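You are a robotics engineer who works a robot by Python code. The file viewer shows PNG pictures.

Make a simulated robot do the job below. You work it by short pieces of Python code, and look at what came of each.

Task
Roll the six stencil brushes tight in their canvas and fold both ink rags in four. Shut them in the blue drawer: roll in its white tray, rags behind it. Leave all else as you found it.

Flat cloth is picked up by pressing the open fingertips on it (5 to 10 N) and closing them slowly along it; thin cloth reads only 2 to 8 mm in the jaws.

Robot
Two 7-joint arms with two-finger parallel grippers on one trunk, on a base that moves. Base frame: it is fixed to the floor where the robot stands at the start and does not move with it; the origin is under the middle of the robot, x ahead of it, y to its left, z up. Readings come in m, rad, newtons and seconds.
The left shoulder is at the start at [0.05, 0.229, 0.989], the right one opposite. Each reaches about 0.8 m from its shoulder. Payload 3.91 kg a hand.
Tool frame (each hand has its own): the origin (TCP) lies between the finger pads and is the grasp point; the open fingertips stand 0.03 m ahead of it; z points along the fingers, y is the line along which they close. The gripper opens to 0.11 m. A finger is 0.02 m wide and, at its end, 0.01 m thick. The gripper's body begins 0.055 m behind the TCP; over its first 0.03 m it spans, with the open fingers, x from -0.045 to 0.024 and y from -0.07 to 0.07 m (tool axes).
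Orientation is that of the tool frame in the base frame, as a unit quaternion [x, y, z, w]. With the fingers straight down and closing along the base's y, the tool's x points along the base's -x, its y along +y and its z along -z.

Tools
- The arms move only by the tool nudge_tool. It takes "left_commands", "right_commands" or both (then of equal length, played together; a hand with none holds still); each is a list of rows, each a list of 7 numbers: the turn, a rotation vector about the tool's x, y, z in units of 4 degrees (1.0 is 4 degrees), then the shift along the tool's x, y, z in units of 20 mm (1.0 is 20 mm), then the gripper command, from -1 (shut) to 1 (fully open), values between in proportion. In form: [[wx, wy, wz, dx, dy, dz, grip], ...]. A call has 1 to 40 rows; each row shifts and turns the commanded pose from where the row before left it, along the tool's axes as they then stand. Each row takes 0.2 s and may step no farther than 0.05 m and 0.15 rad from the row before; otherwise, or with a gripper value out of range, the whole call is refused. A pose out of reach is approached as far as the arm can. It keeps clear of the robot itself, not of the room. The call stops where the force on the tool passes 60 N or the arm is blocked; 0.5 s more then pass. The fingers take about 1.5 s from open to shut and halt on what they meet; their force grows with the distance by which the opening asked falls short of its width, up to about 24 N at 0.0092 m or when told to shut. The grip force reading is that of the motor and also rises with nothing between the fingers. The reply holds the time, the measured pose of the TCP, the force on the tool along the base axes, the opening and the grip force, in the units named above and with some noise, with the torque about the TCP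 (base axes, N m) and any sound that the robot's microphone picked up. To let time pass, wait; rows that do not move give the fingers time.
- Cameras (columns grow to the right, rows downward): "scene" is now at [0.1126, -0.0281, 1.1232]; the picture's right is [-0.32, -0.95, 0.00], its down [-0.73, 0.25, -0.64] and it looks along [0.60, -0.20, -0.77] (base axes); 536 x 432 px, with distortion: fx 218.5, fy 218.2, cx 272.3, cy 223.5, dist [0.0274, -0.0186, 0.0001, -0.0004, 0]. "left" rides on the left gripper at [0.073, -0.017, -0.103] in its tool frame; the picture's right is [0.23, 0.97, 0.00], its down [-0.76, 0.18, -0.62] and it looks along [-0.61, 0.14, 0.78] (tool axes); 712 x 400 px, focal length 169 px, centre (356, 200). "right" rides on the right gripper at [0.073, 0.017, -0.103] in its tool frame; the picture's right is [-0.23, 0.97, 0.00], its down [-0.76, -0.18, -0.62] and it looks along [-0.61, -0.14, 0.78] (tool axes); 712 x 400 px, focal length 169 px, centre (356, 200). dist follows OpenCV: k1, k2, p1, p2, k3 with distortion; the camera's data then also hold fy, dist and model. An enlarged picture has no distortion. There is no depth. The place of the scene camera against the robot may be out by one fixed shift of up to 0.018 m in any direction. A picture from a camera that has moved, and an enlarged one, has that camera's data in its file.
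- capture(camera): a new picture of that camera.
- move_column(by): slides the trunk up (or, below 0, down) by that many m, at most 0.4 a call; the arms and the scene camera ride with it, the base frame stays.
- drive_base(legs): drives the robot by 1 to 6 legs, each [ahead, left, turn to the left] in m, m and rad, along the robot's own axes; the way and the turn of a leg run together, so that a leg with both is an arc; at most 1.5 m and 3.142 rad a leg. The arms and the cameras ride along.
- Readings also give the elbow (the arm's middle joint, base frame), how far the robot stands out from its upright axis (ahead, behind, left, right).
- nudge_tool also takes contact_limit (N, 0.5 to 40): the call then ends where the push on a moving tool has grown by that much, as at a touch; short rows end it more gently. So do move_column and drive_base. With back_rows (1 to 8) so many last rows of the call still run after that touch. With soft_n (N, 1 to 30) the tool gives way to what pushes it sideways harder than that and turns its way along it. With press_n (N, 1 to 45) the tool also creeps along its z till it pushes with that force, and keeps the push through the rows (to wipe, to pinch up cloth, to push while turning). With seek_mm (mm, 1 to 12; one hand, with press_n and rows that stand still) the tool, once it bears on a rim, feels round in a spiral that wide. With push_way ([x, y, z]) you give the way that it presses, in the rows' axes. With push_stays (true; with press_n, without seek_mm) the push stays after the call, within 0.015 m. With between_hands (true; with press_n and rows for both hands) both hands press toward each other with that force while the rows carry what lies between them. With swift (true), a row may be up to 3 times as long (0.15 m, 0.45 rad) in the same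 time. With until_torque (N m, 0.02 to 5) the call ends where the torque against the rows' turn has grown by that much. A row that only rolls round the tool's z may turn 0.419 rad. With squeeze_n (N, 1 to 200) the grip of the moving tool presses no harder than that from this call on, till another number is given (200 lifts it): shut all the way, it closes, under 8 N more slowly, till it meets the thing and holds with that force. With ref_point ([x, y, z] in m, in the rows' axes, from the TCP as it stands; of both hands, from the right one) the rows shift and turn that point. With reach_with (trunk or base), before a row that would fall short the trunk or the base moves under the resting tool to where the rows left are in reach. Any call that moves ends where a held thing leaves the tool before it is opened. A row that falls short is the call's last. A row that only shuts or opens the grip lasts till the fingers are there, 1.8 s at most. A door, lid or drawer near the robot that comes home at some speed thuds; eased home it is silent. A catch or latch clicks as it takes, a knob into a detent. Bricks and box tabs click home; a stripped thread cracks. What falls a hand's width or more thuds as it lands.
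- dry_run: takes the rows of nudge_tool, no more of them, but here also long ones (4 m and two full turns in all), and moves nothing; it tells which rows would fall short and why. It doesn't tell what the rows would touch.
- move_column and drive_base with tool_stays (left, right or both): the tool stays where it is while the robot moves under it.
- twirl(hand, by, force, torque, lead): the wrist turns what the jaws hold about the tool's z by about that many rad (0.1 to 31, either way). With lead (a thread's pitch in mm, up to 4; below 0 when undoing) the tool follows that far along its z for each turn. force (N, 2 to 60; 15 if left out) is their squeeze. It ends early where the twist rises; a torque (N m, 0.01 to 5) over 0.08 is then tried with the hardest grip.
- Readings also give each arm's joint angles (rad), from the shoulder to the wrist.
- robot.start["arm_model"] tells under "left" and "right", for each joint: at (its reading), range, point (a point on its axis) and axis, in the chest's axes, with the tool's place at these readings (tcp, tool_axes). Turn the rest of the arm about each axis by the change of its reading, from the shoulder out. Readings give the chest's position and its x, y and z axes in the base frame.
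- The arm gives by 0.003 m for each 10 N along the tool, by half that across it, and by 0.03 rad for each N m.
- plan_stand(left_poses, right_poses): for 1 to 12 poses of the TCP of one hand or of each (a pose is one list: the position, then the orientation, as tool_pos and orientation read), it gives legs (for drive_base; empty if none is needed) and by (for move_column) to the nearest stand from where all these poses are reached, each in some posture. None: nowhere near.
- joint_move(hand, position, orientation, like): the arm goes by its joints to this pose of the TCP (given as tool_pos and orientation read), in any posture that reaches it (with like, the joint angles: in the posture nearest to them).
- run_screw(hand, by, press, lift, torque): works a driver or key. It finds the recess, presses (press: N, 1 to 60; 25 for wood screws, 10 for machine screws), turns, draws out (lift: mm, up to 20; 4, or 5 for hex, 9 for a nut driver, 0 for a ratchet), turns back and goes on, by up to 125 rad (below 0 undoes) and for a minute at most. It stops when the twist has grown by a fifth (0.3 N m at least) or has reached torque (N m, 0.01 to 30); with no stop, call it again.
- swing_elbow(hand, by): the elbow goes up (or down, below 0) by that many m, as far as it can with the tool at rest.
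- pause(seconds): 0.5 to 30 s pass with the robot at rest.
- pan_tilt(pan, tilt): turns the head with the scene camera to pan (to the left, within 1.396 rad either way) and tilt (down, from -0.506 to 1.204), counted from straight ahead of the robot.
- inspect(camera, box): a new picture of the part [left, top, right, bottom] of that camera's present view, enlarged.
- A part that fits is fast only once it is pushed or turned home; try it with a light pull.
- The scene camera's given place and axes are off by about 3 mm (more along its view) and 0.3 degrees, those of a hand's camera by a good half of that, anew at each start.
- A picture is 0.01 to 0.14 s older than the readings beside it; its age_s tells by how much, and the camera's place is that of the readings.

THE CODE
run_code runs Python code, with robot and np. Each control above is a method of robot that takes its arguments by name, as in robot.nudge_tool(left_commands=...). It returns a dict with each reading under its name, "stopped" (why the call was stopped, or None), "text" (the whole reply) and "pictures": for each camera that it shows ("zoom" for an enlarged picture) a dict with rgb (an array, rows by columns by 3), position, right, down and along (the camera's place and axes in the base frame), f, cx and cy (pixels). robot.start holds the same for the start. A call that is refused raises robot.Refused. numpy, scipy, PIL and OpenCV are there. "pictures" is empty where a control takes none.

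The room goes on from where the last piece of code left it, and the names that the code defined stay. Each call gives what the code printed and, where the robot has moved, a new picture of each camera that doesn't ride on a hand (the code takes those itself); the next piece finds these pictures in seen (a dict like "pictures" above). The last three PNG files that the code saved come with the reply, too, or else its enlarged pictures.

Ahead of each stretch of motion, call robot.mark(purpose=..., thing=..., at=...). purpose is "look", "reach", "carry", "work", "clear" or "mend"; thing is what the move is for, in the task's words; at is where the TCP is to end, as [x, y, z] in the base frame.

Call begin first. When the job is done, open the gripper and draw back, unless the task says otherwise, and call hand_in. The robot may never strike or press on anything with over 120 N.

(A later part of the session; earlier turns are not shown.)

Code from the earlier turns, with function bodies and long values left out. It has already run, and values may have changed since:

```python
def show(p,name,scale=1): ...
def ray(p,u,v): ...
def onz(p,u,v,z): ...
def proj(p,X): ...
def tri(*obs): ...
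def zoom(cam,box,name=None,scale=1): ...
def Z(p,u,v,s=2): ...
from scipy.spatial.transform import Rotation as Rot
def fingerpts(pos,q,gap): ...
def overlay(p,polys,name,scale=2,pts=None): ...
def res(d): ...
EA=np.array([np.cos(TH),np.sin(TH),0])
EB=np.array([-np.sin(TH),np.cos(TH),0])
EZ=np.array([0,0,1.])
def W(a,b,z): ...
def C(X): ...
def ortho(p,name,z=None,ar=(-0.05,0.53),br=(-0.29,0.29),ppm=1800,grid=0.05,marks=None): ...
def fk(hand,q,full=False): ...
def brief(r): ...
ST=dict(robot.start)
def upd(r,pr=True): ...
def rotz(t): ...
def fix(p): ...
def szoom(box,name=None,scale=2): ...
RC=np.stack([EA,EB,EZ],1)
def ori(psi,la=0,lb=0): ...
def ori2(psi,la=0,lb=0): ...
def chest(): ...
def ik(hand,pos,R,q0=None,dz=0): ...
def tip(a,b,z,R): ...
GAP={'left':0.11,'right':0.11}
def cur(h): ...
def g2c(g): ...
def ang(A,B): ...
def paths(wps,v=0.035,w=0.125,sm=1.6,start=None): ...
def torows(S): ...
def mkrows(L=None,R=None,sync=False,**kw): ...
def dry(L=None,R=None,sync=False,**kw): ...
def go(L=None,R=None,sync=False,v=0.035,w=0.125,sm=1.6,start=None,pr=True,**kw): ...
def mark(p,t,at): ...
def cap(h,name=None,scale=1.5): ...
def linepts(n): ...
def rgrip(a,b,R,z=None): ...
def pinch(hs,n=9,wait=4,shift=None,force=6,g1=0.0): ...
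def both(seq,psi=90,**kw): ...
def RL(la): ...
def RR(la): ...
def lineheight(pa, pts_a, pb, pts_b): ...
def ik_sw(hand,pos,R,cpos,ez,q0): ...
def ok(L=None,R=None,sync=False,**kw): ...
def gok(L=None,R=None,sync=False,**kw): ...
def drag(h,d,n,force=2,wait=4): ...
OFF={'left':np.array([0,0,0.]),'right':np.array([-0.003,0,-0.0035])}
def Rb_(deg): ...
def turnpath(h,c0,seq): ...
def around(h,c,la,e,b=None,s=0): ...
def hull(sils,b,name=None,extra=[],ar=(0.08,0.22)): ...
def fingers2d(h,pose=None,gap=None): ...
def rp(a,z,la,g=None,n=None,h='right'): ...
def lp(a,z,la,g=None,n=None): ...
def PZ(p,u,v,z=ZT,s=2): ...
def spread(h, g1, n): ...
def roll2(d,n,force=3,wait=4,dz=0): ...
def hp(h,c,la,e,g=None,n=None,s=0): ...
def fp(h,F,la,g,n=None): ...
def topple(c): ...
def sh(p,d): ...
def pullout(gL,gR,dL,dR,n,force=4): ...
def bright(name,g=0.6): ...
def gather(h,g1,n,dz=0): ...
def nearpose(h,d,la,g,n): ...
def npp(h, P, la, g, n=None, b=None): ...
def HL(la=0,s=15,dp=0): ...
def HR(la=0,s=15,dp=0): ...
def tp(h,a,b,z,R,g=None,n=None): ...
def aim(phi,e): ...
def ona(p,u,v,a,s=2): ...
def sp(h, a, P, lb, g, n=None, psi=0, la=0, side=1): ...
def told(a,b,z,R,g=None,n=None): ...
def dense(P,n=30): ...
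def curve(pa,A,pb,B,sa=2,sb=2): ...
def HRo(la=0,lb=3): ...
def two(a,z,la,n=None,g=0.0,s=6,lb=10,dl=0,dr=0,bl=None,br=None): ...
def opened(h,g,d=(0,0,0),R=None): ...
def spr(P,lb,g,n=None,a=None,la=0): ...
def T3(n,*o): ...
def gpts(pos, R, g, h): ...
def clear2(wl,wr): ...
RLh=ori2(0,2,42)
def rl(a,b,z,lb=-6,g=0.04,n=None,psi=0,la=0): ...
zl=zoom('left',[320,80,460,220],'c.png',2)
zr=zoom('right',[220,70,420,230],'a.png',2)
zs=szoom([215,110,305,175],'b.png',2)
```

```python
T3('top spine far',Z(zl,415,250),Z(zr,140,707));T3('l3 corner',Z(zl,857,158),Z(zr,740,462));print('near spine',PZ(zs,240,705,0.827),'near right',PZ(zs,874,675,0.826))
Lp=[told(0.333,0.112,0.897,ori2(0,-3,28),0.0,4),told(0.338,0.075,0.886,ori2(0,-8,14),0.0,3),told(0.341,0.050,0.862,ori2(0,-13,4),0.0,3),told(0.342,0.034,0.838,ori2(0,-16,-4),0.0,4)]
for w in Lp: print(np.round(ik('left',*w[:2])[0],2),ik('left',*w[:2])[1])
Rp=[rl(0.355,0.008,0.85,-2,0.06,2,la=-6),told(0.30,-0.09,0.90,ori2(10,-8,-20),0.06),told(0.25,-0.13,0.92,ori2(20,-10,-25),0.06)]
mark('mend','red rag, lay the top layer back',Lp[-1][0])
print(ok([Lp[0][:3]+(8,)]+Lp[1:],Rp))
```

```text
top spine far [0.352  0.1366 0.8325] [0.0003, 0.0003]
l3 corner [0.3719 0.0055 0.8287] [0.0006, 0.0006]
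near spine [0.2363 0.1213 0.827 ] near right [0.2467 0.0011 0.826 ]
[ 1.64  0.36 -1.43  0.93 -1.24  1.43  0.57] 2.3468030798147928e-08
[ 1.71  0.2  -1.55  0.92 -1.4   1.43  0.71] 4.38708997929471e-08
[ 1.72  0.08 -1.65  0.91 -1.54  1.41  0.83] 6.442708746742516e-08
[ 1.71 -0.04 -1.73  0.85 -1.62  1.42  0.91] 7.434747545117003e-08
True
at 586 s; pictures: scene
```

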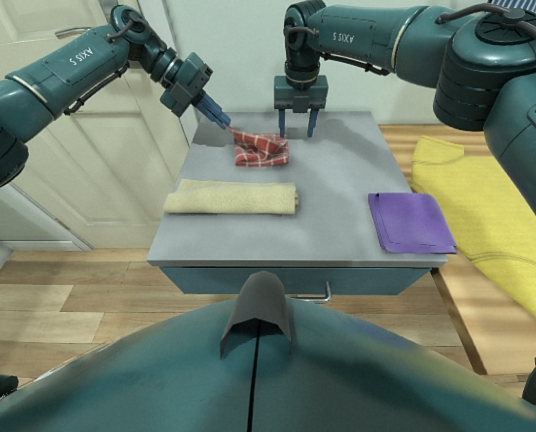

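```python
Lp=[told(0.335,0.114,0.897,ori2(2,-4,30),0.0,6),told(0.345,0.080,0.887,ori2(5,-10,15),0.0,4),told(0.352,0.056,0.863,ori2(7,-15,4),0.0,3),told(0.356,0.042,0.839,ori2(7,-18,-5),0.0,4)]
gok(Lp,Rp)
zl=zoom('left',[220,60,480,230],'c.png',1.5)
zr=zoom('right',[200,0,420,170],'a.png',1.5)
zs=szoom([215,110,305,175],'b.png',2)
```

```text
rows 19 t=589.9 stop None
  l tip [0.356  0.0418 0.8395] err [-0.1 -0.   0.5] 0.3deg F [-0.2 -0.4  0.4] gap 0.0019 gf 24.2 q [ 1.71 -0.05 -1.76  0.82 -1.63  1.39  1.01]
  r tip [ 0.2498 -0.1301  0.9205] err [-0.1 -0.1  0.5] 0.3deg F [-1.  -0.3  0.2] gap 0.0596 gf 0.0 q [ 1.9   0.84 -1.73  1.57 -1.12  1.25  0.31]
   ["left joints allow a turn about the tool's z of: [4.014, -1.92]", "right joints allow a turn about the tool's z of: [2.967, -3.316]"]
at 590 s; pictures: scene, c.png, a.png, b.png
```

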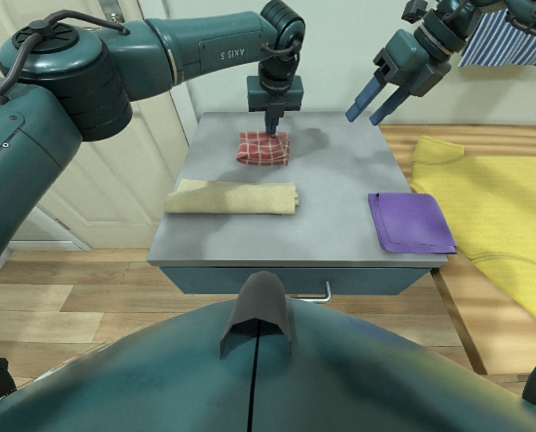

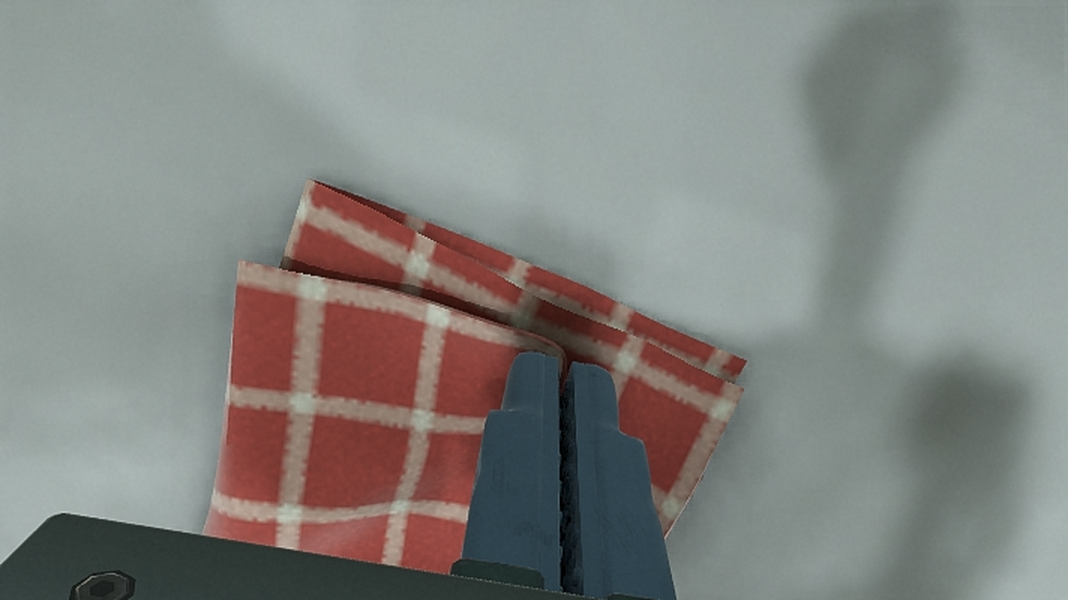

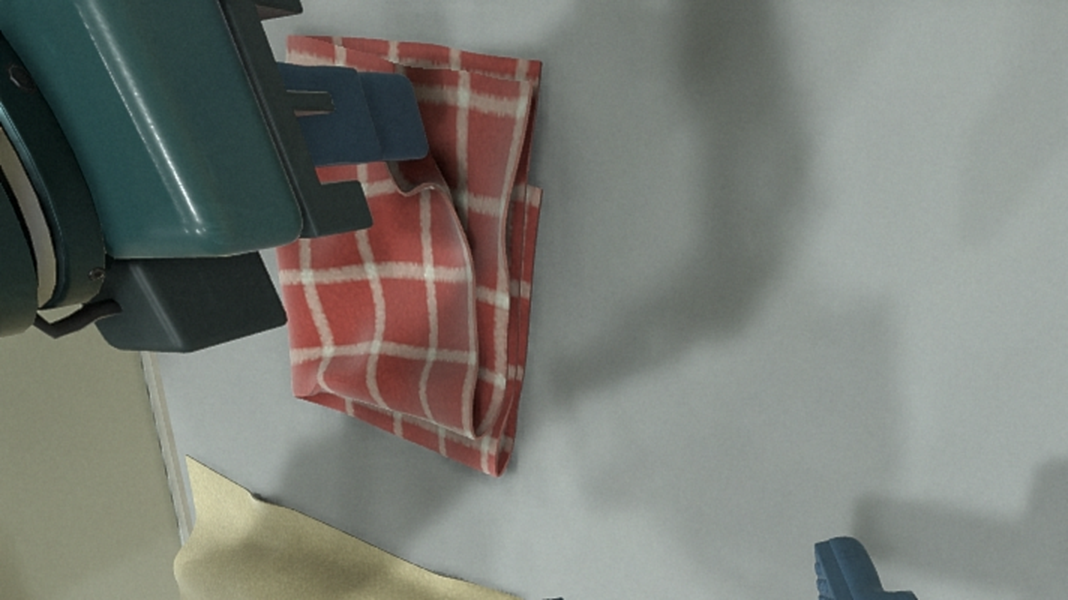

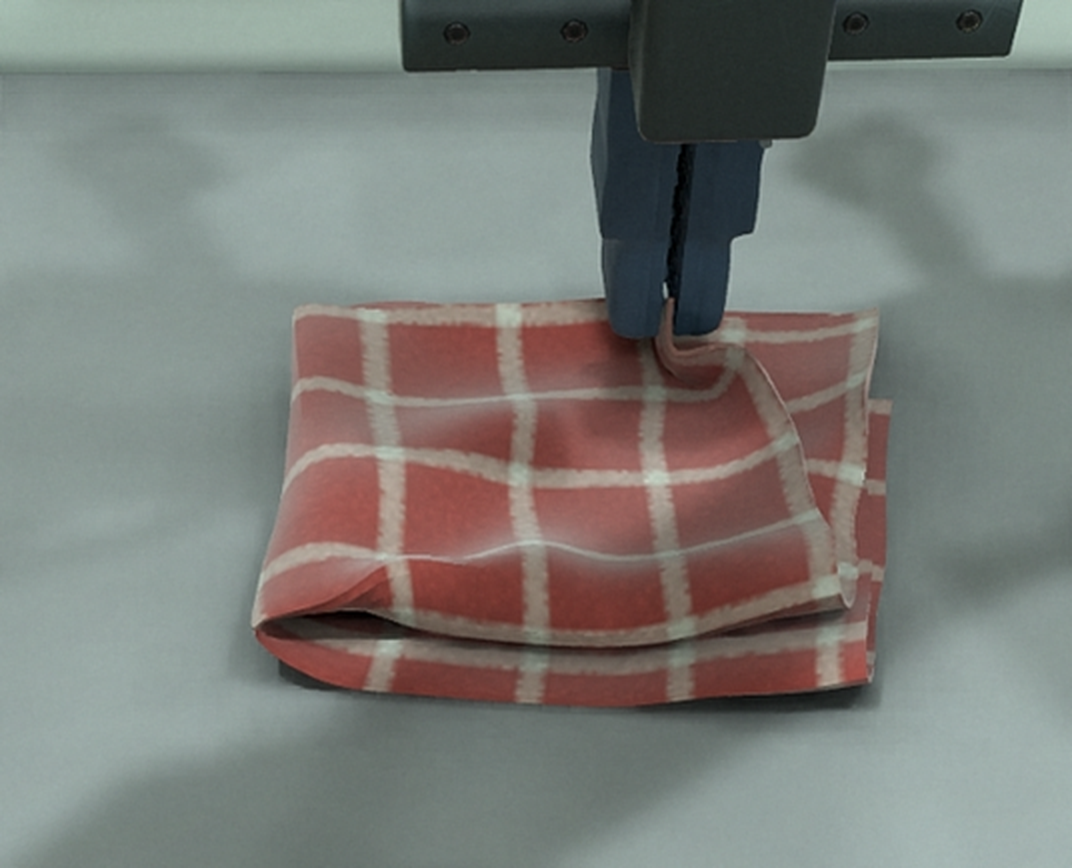

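```python
def ll(a,b,z,lb,g,n=None,psi=7,la=-18): return sp('left',a,(b,z),lb,g,n,psi=psi,la=la,side=1)
Lp=[ll(0.356,0.042,0.841,-3,0.02,4),ll(0.357,0.028,0.841,0,0.024,3),ll(0.358,0.012,0.843,2,0.028,2),ll(0.345,0.015,0.868,2,0.034,3,4,-14)]
mark('clear','red rag',Lp[-1][0])
gok(Lp)
zl=zoom('left',[180,60,480,260],'c.png',1.5)
zr=zoom('right',[200,0,420,170],'a.png',1.5)
zs=szoom([215,110,305,175],'b.png',2)
```

```text
rows 14 t=593.0 stop None
  l tip [ 0.3457 -0.002   0.8685] err [-0.4 -0.  -0.4] 0.2deg F [ 0.1 -0.6  0.3] gap 0.0338 gf 0.1 q [ 1.73 -0.14 -1.66  0.66 -1.54  1.43  0.87]
   ["left joints allow a turn about the tool's z of: [3.84, -2.094]"]
at 593 s; pictures: scene, c.png, a.png, b.png
```

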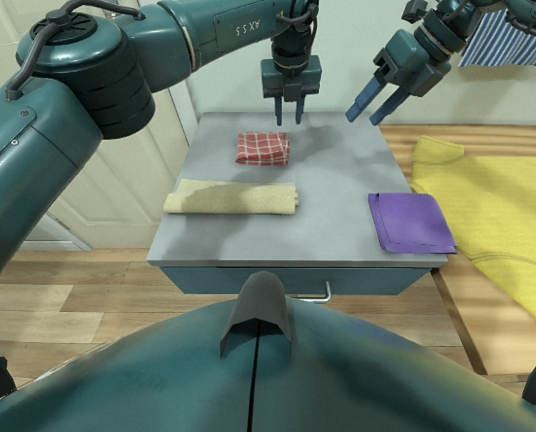

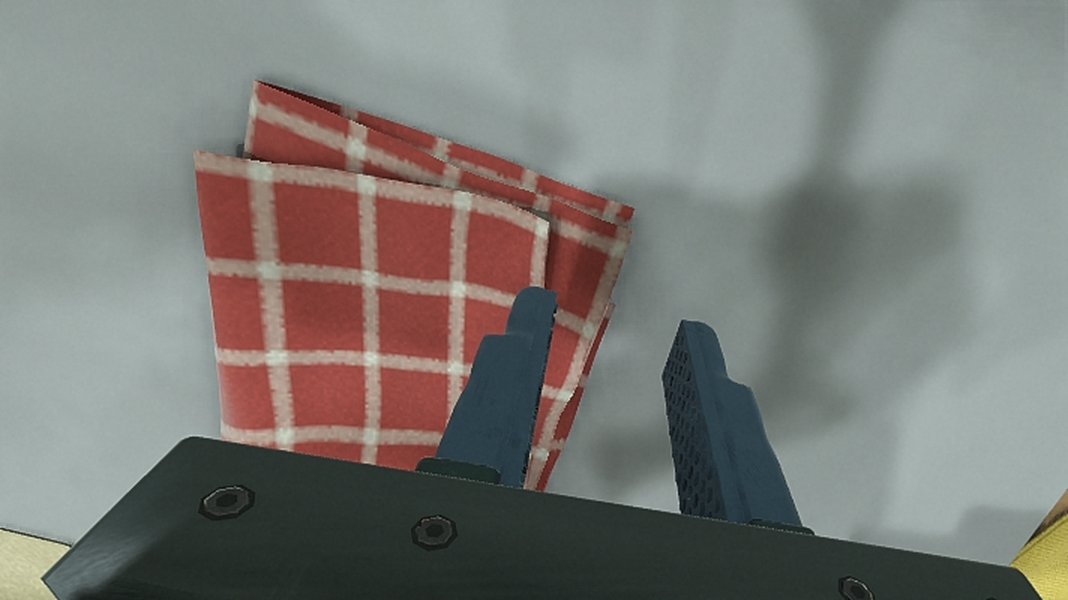

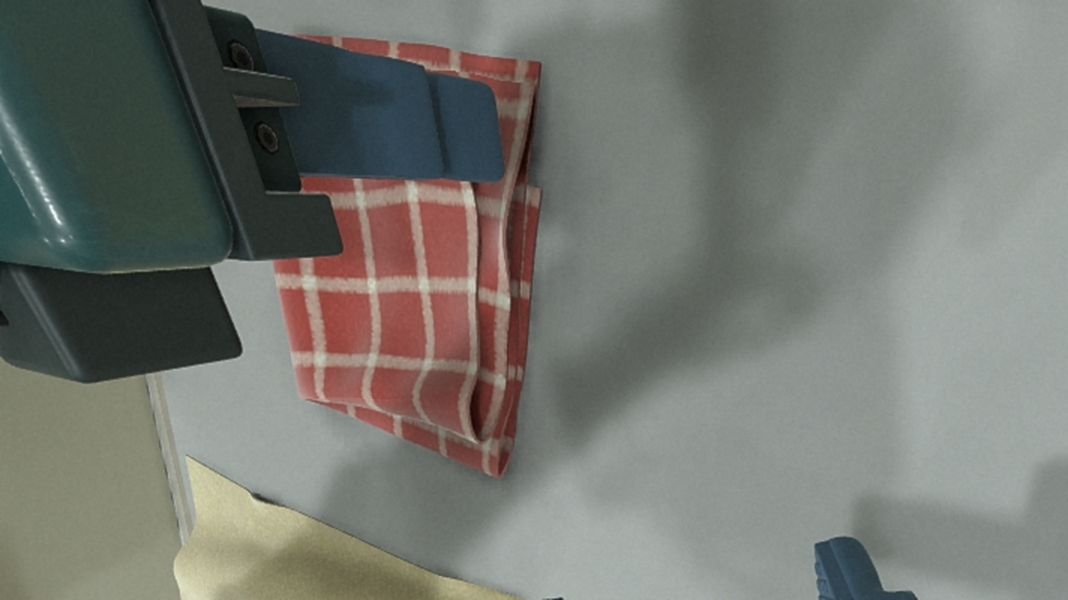

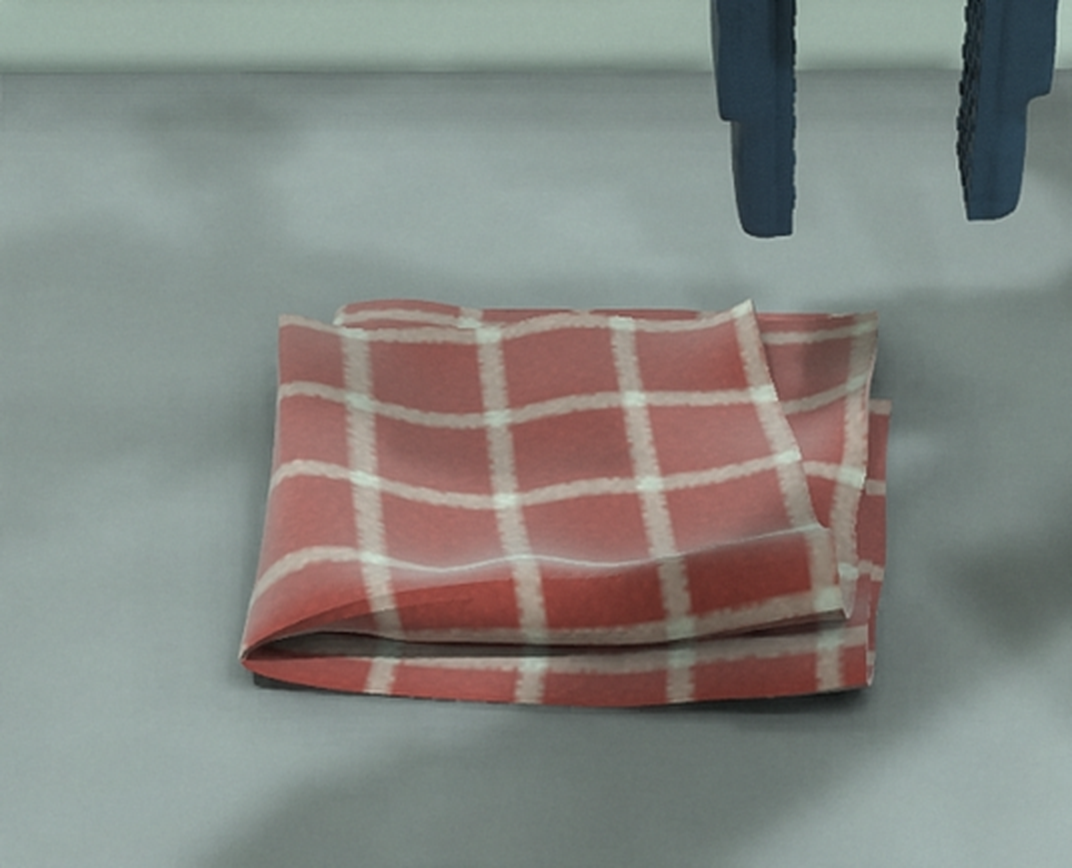

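```python
def drag2(h,d,n,force=2.5,wait=4,turn=0):
    # slide pressed fingertips by d (cabinet frame), turning by 'turn' degrees about the vertical
    p,Rm=cur(h);g=g2c(GAP[h]);rows=[[0,0,0,0,0,0,g]]*wait
    t0=p+0.03*Rm[:,2];pp,Rp_=p,Rm
    for i in range(1,n+1):
        s=0.5-0.5*np.cos(np.pi*i/n) if n>5 else i/n
        R=Rot.from_euler('z',turn*s,degrees=True).as_matrix()@Rm;q=t0+RC@np.array(d,float)*s-0.03*R[:,2]
        rows.append([float(x) for x in Rot.from_matrix(Rp_.T@R).as_rotvec()/np.radians(4)]+[float(x) for x in Rp_.T@(q-pp)/0.02]+[g]);pp,Rp_=q,R
    r=upd(robot.nudge_tool(**{h+'_commands':rows},press_n=force,push_way=[float(x) for x in Rm.T@-EZ]),False)
    p,Rm=cur(h);print(r['stopped'],'tip',C(p+0.03*Rm[:,2]),'F',np.round(RC.T@np.array(ST[h+'_wrist_force']),1))
mark('reach','red rag',told(0.29,0.062,0.83,ori2(6,-5,0))[0])
gok([told(0.305,0.05,0.862,ori2(6,-8,0),0.04,2),told(0.290,0.062,0.8315,ori2(6,-5,0),0.04,4)])
mark('carry','red rag, nearer to the front',told(0.243,0.066,0.83,ori2(0,-5,0))[0])
drag2('left',[-0.047,0.004,0],6,2.5,5,-6)
zs=szoom([155,110,315,225],'b.png',2)
```

```text
rows 8 t=594.9 stop None
  l tip [0.2903 0.0626 0.8312] err [ 0.3  0.5 -0.3] 0.2deg F [ 0.5 -0.4  0.1] gap 0.0399 gf 0.0 q [ 1.7   0.13 -1.67  1.07 -1.49  1.5   1.04]
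   ["left joints allow a turn about the tool's z of: [4.014, -1.92]"]
None tip [0.2437 0.0663 0.8266] F [ 0.8 -0.8  2.4]
at 598 s; pictures: scene, b.png
```

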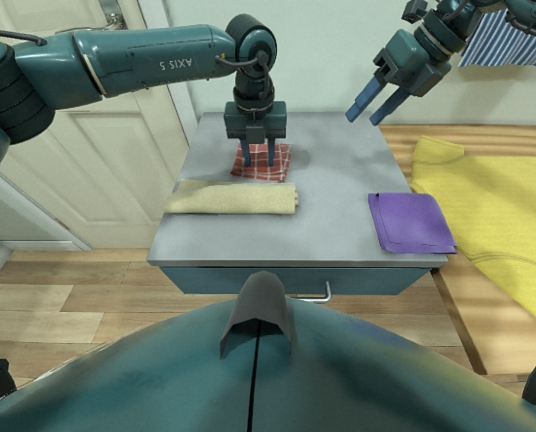

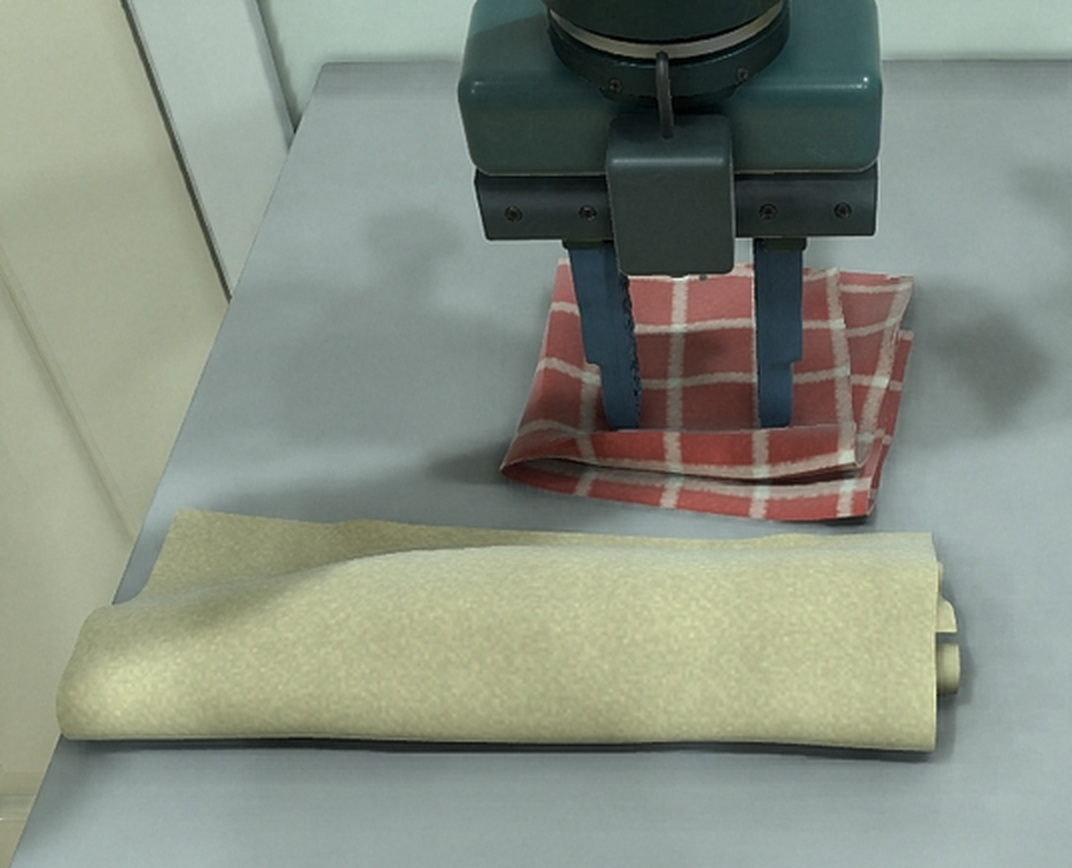

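```python
mark('clear','red rag',told(0.24,0.15,0.93,RL(-8))[0])
gok([told(0.243,0.068,0.862,ori2(0,-5,0),0.04,2),told(0.235,0.15,0.935,ori2(-60,-8,18),0.06)],[told(0.22,-0.10,0.92,ori2(60,-15,-25),0.035)])
mark('reach','drawer handle',W(-0.036,-0.02,0.735))
r=upd(robot.drive_base(legs=[[-0.20,0,0]]),False);print(r['stopped'],C(np.array(ST['chest position'])),ST['robot x, y, heading'])
for h in('left','right'):
    p,Rm=cur(h);print(h,C(p+0.03*Rm[:,2]))
pl=cap('left','a.png',1.5);pr_=cap('right','b.png',1.5)
zs=szoom([210,185,380,290],'c.png',2)
```

```text
rows 13 t=600.8 stop None
  l tip [0.2351 0.1494 0.9345] err [ 0.1 -0.7 -0.5] 0.4deg F [ 0.4 -0.5  0.1] gap 0.0601 gf 0.0 q [ 1.74  0.65 -1.42  1.57 -1.36  1.49 -0.12]
  r tip [ 0.2206 -0.1004  0.9199] err [ 0.7 -0.4 -0.2] 0.2deg F [-0.9 -0.1  0.3] gap 0.0357 gf 0.0 q [ 1.89  0.89 -1.68  1.79 -1.26  1.17 -0.21]
   ["left joints allow a turn about the tool's z of: [2.793, -3.142]", "right joints allow a turn about the tool's z of: [3.316, -2.793]"]
None [-0.4792  0.0389  1.0159] [0.0192, 0.0691, -0.405]
left [0.0373 0.1487 0.9345]
right [ 0.0228 -0.1008  0.92  ]
at 603 s; pictures: scene, a.png, b.png, c.png
```

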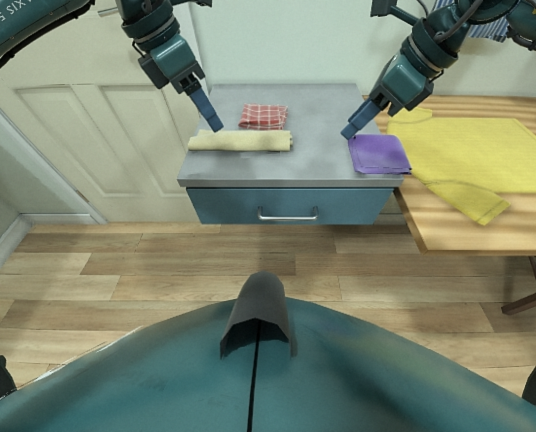

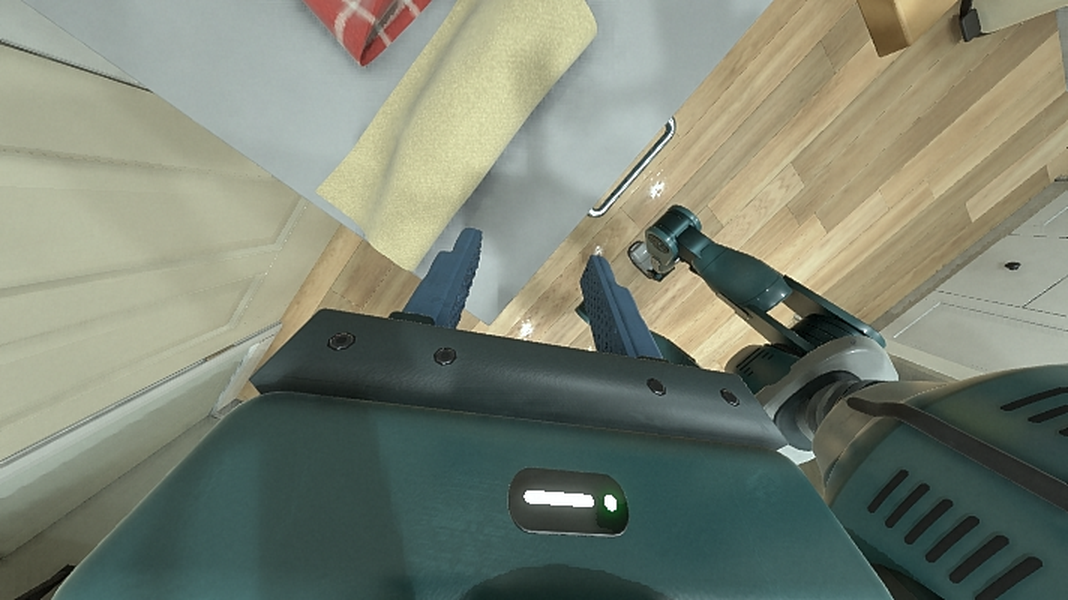

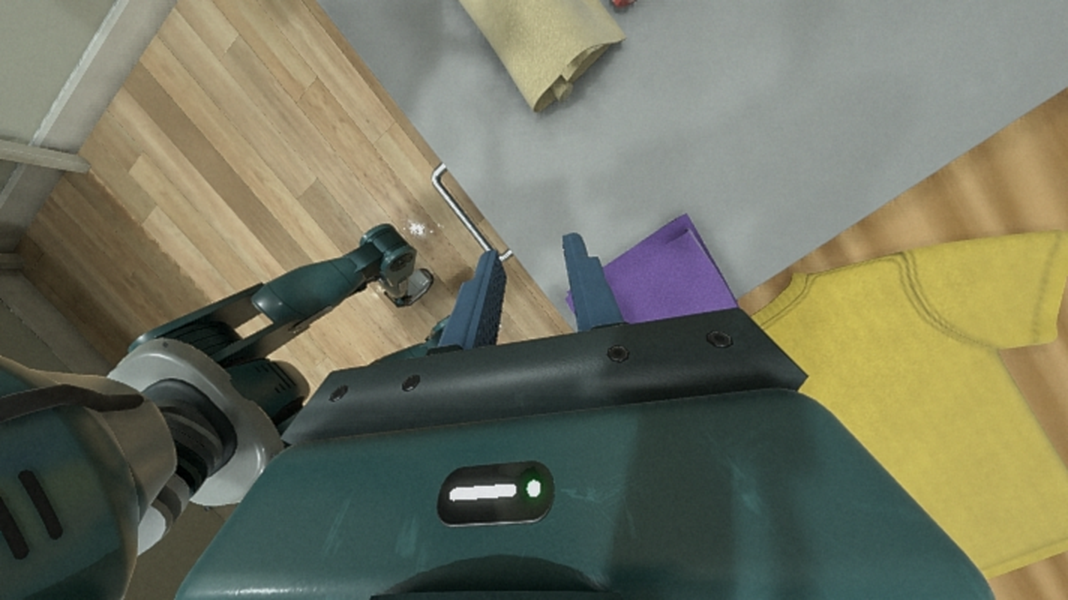

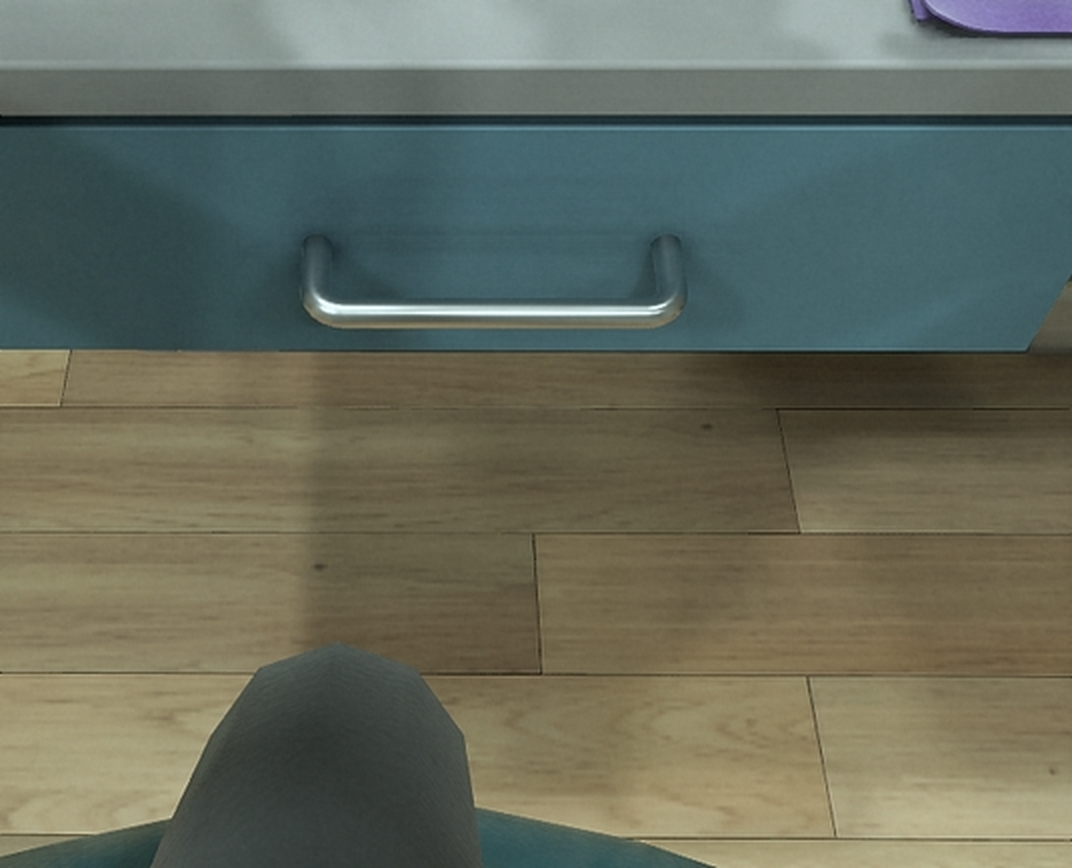

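```python
T3('handle left corner',Z(zs,322,308,2),Z(pl,597,213,1.5),Z(pr_,436,178,1.5))
T3('handle right corner',Z(zs,665,308,2),Z(pl,671,132,1.5))
print('posts',ona(zs,316,240,0.0),ona(zs,666,240,0.0),'front top',ona(zs,500,127,0.0),'bottom',ona(zs,500,350,0.0),'slab',ona(zs,500,69,0),ona(zs,500,116,0))
T3('strip end',Z(pl,850,402,1.5),Z(pr_,141,400,1.5))
def onb(p,u,v,b,s=1.5):
    o,d=ray(*Z(p,u,v,s));t=(b-C(o)[1])/(d@EB);return C(o+t*d)
for uv in[(141,400),(100,398),(50,400),(10,408)]:print('R strip',onb(pr_,*uv,0.039))
for uv in[(160,403),(175,440),(200,400),(235,440),(170,340),(225,380),(275,430)]:print('R waist',uv,onb(pr_,*uv,0.039))
for uv in[(850,402),(900,410),(960,430),(1040,475)]:print('L strip',onb(pl,*uv,0.039))
print(ona(seen['scene'],187,188,0.0) if False else '')
p=fix(robot.capture(camera='scene')['pictures']['scene']);print('front corners',[ona(p,u,v,0.0) for u,v in[(93.5*2,94*2),(197*2,94*2)]] if False else '')
```

```text
handle left corner [-0.0308  0.0658  0.7313] [0.0035, 0.0027, 0.0046]
handle right corner [-0.0343 -0.0664  0.7312] [0.0005, 0.0005]
posts [-0.      0.0679  0.7305] [ 0.     -0.0704  0.7307] front top [ 0.     -0.001   0.7922] bottom [ 0.     -0.0093  0.6576] slab [0.     0.0006 0.8197] [ 0.     -0.0007  0.7976]
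strip end [-0.3855  0.0414  0.8765] [0.0018, 0.0018]
R strip [-0.3781  0.039   0.878 ]
R strip [-0.3397  0.039   0.9112]
R strip [-0.3141  0.039   0.9383]
R strip [-0.3086  0.039   0.953 ]
R waist (160, 403) [-0.408   0.039   0.8558]
R waist (175, 440) [-0.6045  0.039   0.7759]
R waist (200, 400) [-0.4549  0.039   0.8057]
R waist (235, 440) [-0.9042  0.039   0.5665]
R waist (170, 340) [-0.2611  0.039   0.8988]
R waist (225, 380) [-0.4125  0.039   0.798 ]
R waist (275, 430) [-1.1708  0.039   0.3287]
L strip [-0.3979  0.039   0.8729]
L strip [-0.321  0.039  0.933]
L strip [-0.2923  0.039   0.9709]
L strip [-0.305   0.039   1.0007]

front corners
at 603 s; pictures: none, as the robot has not moved
```

```python
def hb(h,a,b,R,g,n=None,back=0.0,bias=0.0,z=0.731):
    y=R[:,1]*np.sign(R[:,1]@EA);o=OFF[h]
    t=W(a+o[0],b,z+o[2])+(0.014-back)*R[:,2]-bias*y
    w=(t-0.03*R[:,2],R,g);return w+(n,) if n else w
for h,Rf,b in(('right',RR,-0.03),('right',RR,0.03),('left',RL,-0.03),('left',RL,0.03)):
    path=[hb(h,-0.034,b,Rf(-40),0.026,back=0.07),hb(h,-0.034,b,Rf(-40),0.026)]+[hb(h,-0.034-d,b,Rf(-40+min(25,d*150)),0.026) for d in np.arange(0.04,0.29,0.04)]
    q=None;out=[]
    for w in path:
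        q,e=ik(h,w[0],w[1],q)[:2];out.append((round(q[3],2),round(e,3)))
    print(h,b,out)
    rows,S=mkrows(**{('L' if h=='left' else 'R'):path},v=0.045)
    t=robot.dry_run(**{k:x[:40] for k,x in rows.items()})['text'];print('  n',len(S[h]),t[:420])
    import re
    m=re.search(r'rows? (\d+)',t)
    if m: i=min(int(m.group(1)),len(S[h])-1);print('   first short at',C(S[h][i][0]+0.016*S[h][i][1][:,2]))
```

```text
right -0.03 [(np.float64(2.42), np.float64(0.0)), (np.float64(2.18), np.float64(0.0)), (np.float64(2.28), np.float64(0.0)), (np.float64(2.37), np.float64(0.0)), (np.float64(2.45), np.float64(0.0)), (np.float64(2.49), np.float64(0.004)), (np.float64(2.49), np.float64(0.013)), (np.float64(2.49), np.float64(0.021)), (np.float64(2.49), np.float64(0.028))]
  n 17 right hand would fall short: row 13, 14, 15, 16 (row 13: joint 4 at its end (1 is at the shoulder); short by 0.034 m and 0.052 rad; no clear posture reaches the last pose from here; it does with the base -0.071 m ahead and 0.071 to the left and the trunk moved by 0.15; with reach_with the robot looks for a place from which the rows are in reach)
   first short at [-0.2196 -0.03    0.7275]
right 0.03 [(np.float64(2.36), np.float64(0.0)), (np.float64(2.11), np.float64(0.0)), (np.float64(2.21), np.float64(0.0)), (np.float64(2.29), np.float64(0.0)), (np.float64(2.37), np.float64(0.0)), (np.float64(2.43), np.float64(0.0)), (np.float64(2.49), np.float64(0.004)), (np.float64(2.49), np.float64(0.013)), (np.float64(2.49), np.float64(0.018))]
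  n 17 right hand would fall short: row 14, 15, 16 (row 14: joint 4 at its end (1 is at the shoulder); short by 0.034 m and 0.0 rad; no clear posture reaches the last pose from here; it does with the base -0.1 m ahead and 0.0 to the left; it does with the tool turned by [0.14, 0.454, 0.209] rad about the base axes; with reach_with the robot looks for a place from which the rows are in reach)
   first short at [-0.264   0.03    0.7275]
left -0.03 [(np.float64(2.2), np.float64(0.0)), (np.float64(1.95), np.float64(0.0)), (np.float64(2.04), np.float64(0.0)), (np.float64(2.12), np.float64(0.0)), (np.float64(2.19), np.float64(0.0)), (np.float64(2.25), np.float64(0.0)), (np.float64(2.33), np.float64(0.0)), (np.float64(2.4), np.float64(0.0)), (np.float64(2.45), np.float64(0.0))]
  n 18 left hand would fall short: row 16, 17 (row 16: the arm would meet the robot's body; short by 0.032 m and 0.0 rad; no clear posture reaches the last pose from here; it does with the base -0.071 m ahead and 0.071 to the left; it does with the tool turned by [-0.157, 0.436, -0.244] rad about the base axes; with reach_with the robot looks for a place from which the rows are in reach)
   first short at [-0.3002 -0.03    0.731 ]
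left 0.03 [(np.float64(2.32), np.float64(0.0)), (np.float64(2.07), np.float64(0.0)), (np.float64(2.17), np.float64(0.0)), (np.float64(2.25), np.float64(0.0)), (np.float64(2.33), np.float64(0.0)), (np.float64(2.39), np.float64(0.0)), (np.float64(2.48), np.float64(0.0)), (np.float64(2.49), np.float64(0.008)), (np.float64(2.49), np.float64(0.014))]
  n 18 left hand would fall short: row 15, 16, 17 (row 15: joint 4 at its end (1 is at the shoulder); short by 0.012 m and 0.0 rad; no clear posture reaches the last pose from here; it does with the base -0.071 m ahead and 0.071 to the left; it does with the tool turned by [0.244, 0.419, -0.209] rad about the base axes; with reach_with the robot looks for a place from which the rows are in reach)
   first short at [-0.262  0.03   0.731]
at 603 s; pictures: scene
```

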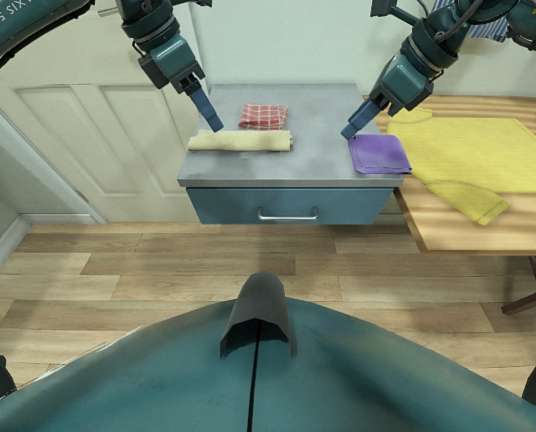

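```python
HBb=-0.025
Lp=[told(-0.055,0.075,0.865,RL(-28),0.035),hb('left',-0.034,HBb,RL(-40),0.026,None,back=0.06,bias=0.002),hb('left',-0.034,HBb,RL(-40),0.026,3,back=0.028,bias=0.002)]
mark('reach','drawer handle',hb('left',-0.034,HBb,RL(-40),0.026)[0])
gok(Lp)
zl=zoom('left',[270,70,470,220],'a.png',1.5)
zs=szoom([230,150,350,240],'c.png',2)
```

```text
rows 15 t=606.1 stop None
  l tip [-0.0446 -0.0192  0.7397] err [-1.  -0.1  0.2] 0.2deg F [ 0.  -0.3  0.1] gap 0.0260 gf 0.1 q [ 1.3   0.4  -1.74  2.07 -2.7   1.15  0.2 ]
   ["left joints allow a turn about the tool's z of: [2.967, -3.316]"]
at 606 s; pictures: scene, a.png, c.png
```

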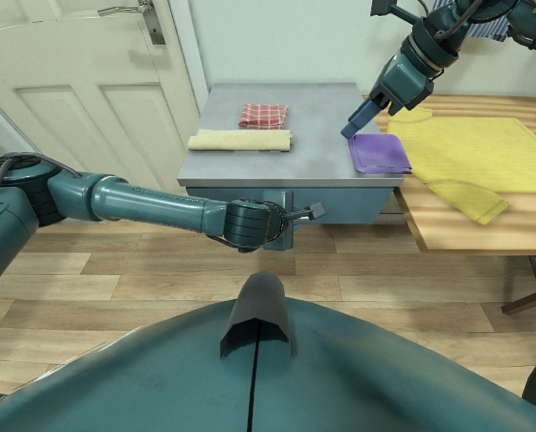

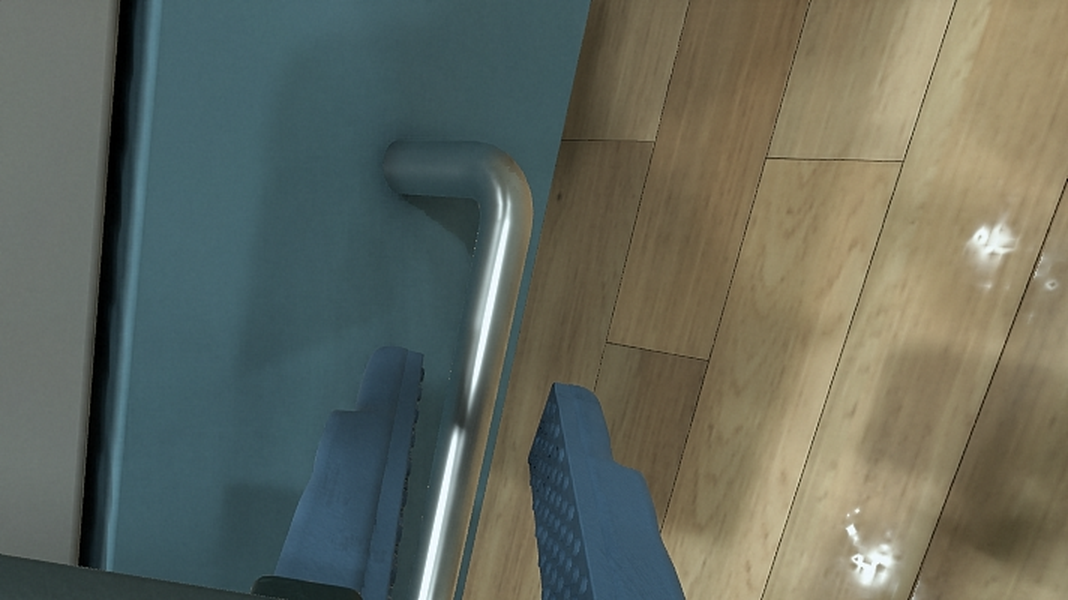

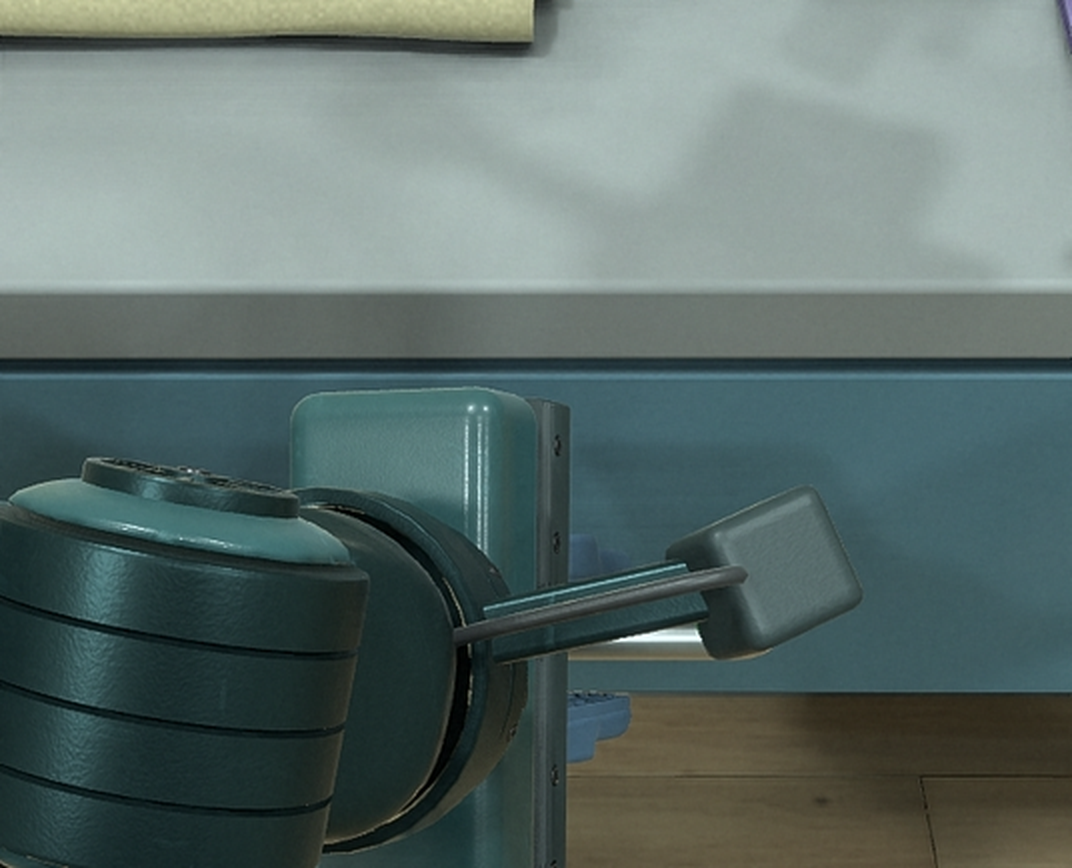

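```python
X=T3('corner LL',Z(zl,503,175,1.5),Z(pl,671,132,1.5))
p,Rm=cur('left');print('bar in tool',Rm.T@(W(X[0],HBb,X[2])-p))
go([hb('left',-0.034,HBb,RL(-40),0.026,4,back=0.0,bias=0.002)],contact_limit=5)
zl=zoom('left',[270,70,470,220],'a.png',1.5)
```

```text
corner LL [-0.0343 -0.069   0.7305] [0.0015, 0.0015]
bar in tool [-0.0005 -0.002   0.0448]
rows 6 t=607.9 stop None
  l tip [-0.0269 -0.0306  0.7194] err [ 0.5  0.3 -0.6] 0.1deg F [ 0.2 -0.4 -0.2] gap 0.0260 gf 0.0 q [ 1.28  0.35 -1.76  1.96 -2.72  1.08  0.19]
   ["left joints allow a turn about the tool's z of: [4.363, -3.316]"]
at 608 s; pictures: scene, a.png
```

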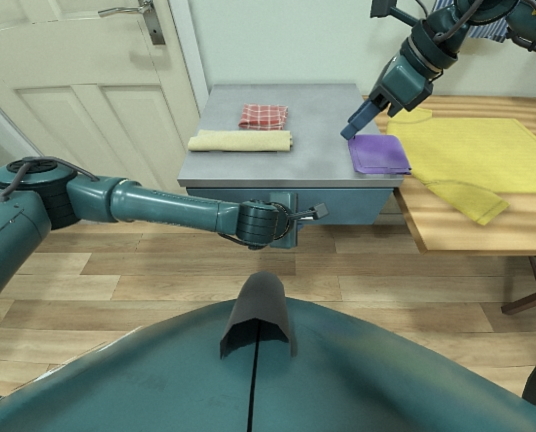

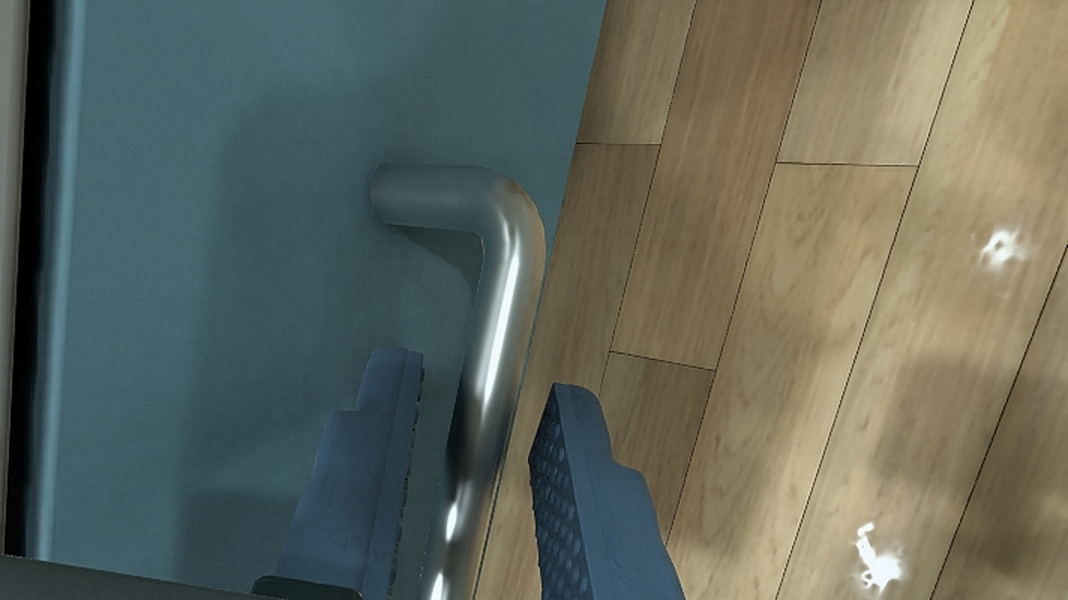

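```python
w=hb('left',-0.034,HBb,RL(-40),0.0,4,back=-0.002)
go([w,w[:3]+(2,)],squeeze_n=14)
mark('work','drawer, pull open',hb('left',-0.26,HBb,RL(-15),0.0)[0])
Lp=[hb('left',-0.034-d,HBb,RL(la),0.0,n,back=-0.002) for d,la,n in[(0.02,-39,3),(0.07,-33,3),(0.13,-25,3),(0.19,-18,3),(0.225,-15,3)]]
if 0.006<ST['left_finger_gap']<0.016: gok(Lp,soft_n=8)
pr_=cap('right','a.png',1.5)
zs=szoom([130,150,450,330],'c.png',2)
```

```text
rows 8 t=610.6 stop None
  l tip [-0.0257 -0.0315  0.7199] err [-1.   0.3 -0. ] 0.5deg F [-2.4  0.  -0.2] gap 0.0120 gf 14.9 q [ 1.27  0.35 -1.76  1.96 -2.72  1.07  0.2 ]
   ["left joints allow a turn about the tool's z of: [4.363, -3.316]"]
rows 17 t=614.4 stop None
  l tip [-0.2524 -0.0298  0.7185] err [2.5 2.  1.4] 0.7deg F [3.1 3.3 4.4] gap 0.0120 gf 14.2 q [ 1.09  0.24 -1.73  2.39 -2.54  1.49  0.5 ]
   ["left joints allow a turn about the tool's z of: [0.698, -3.142]"]
at 614 s; pictures: scene, a.png, c.png
```

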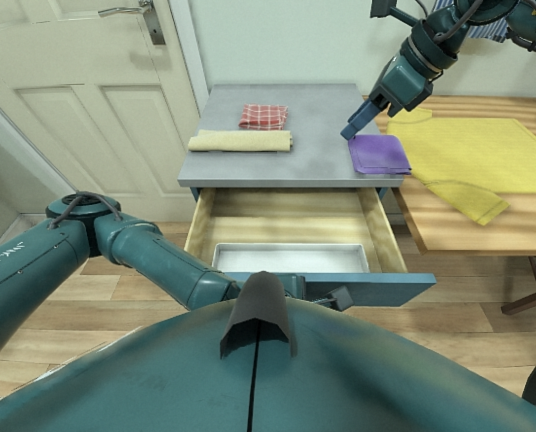

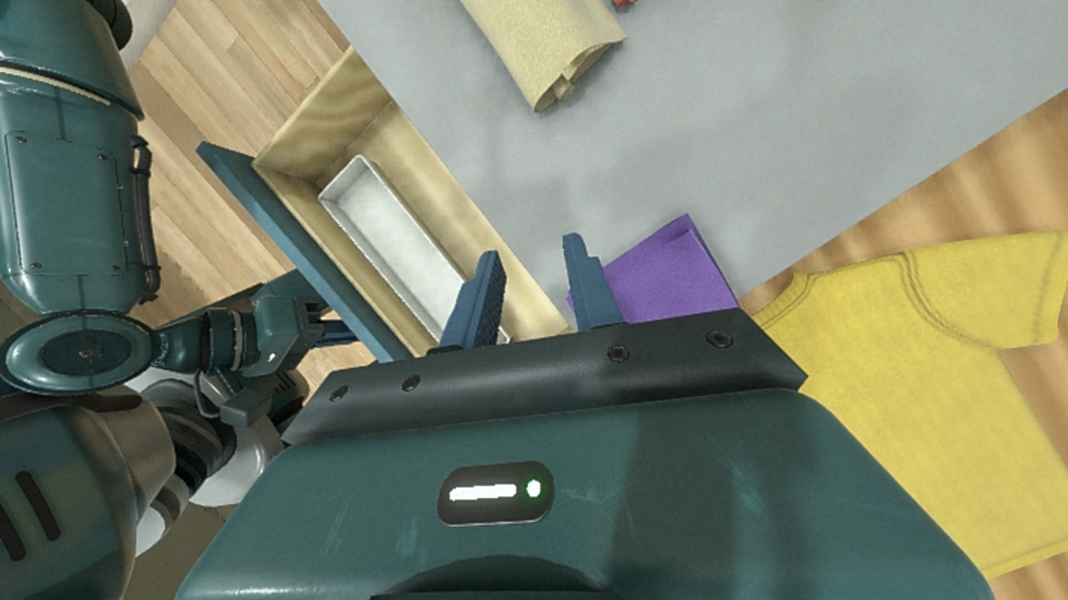

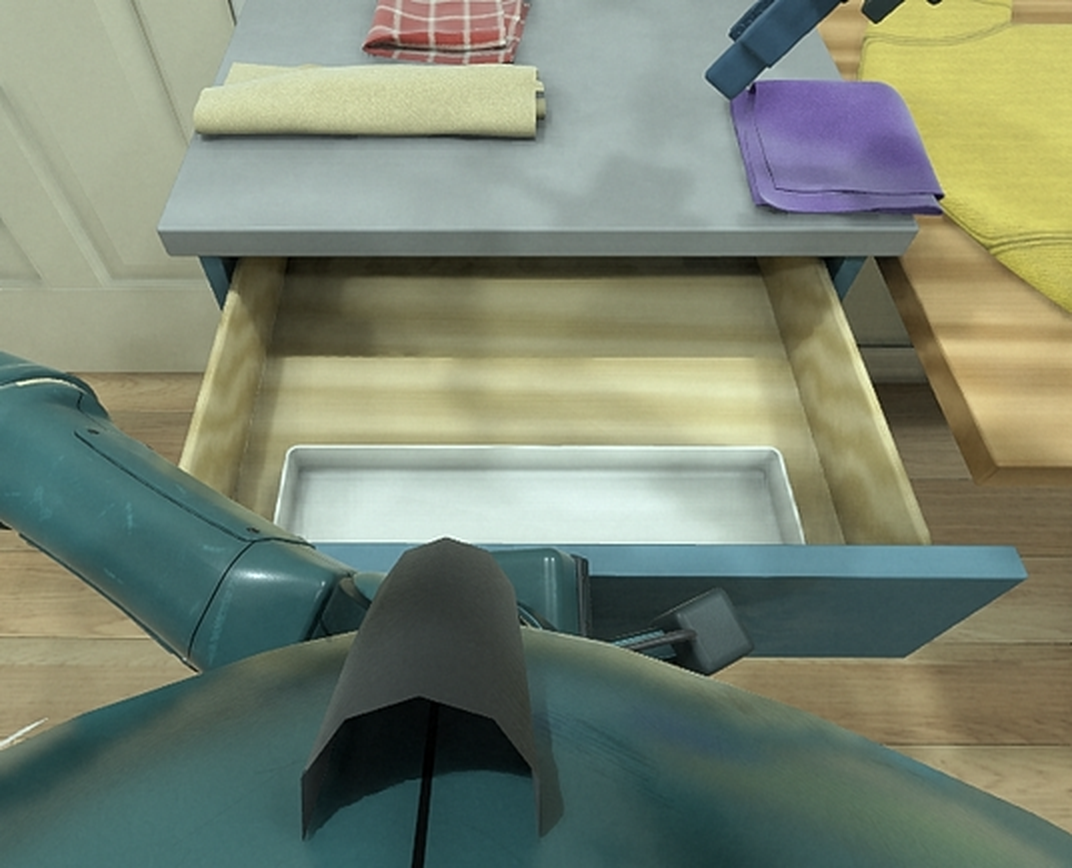

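```python
zr=zoom('right',[120,20,400,250],'a.png',2)
zs=szoom([170,175,440,310],'c.png',2)
```

```text
at 614 s; pictures: a.png, c.png
```

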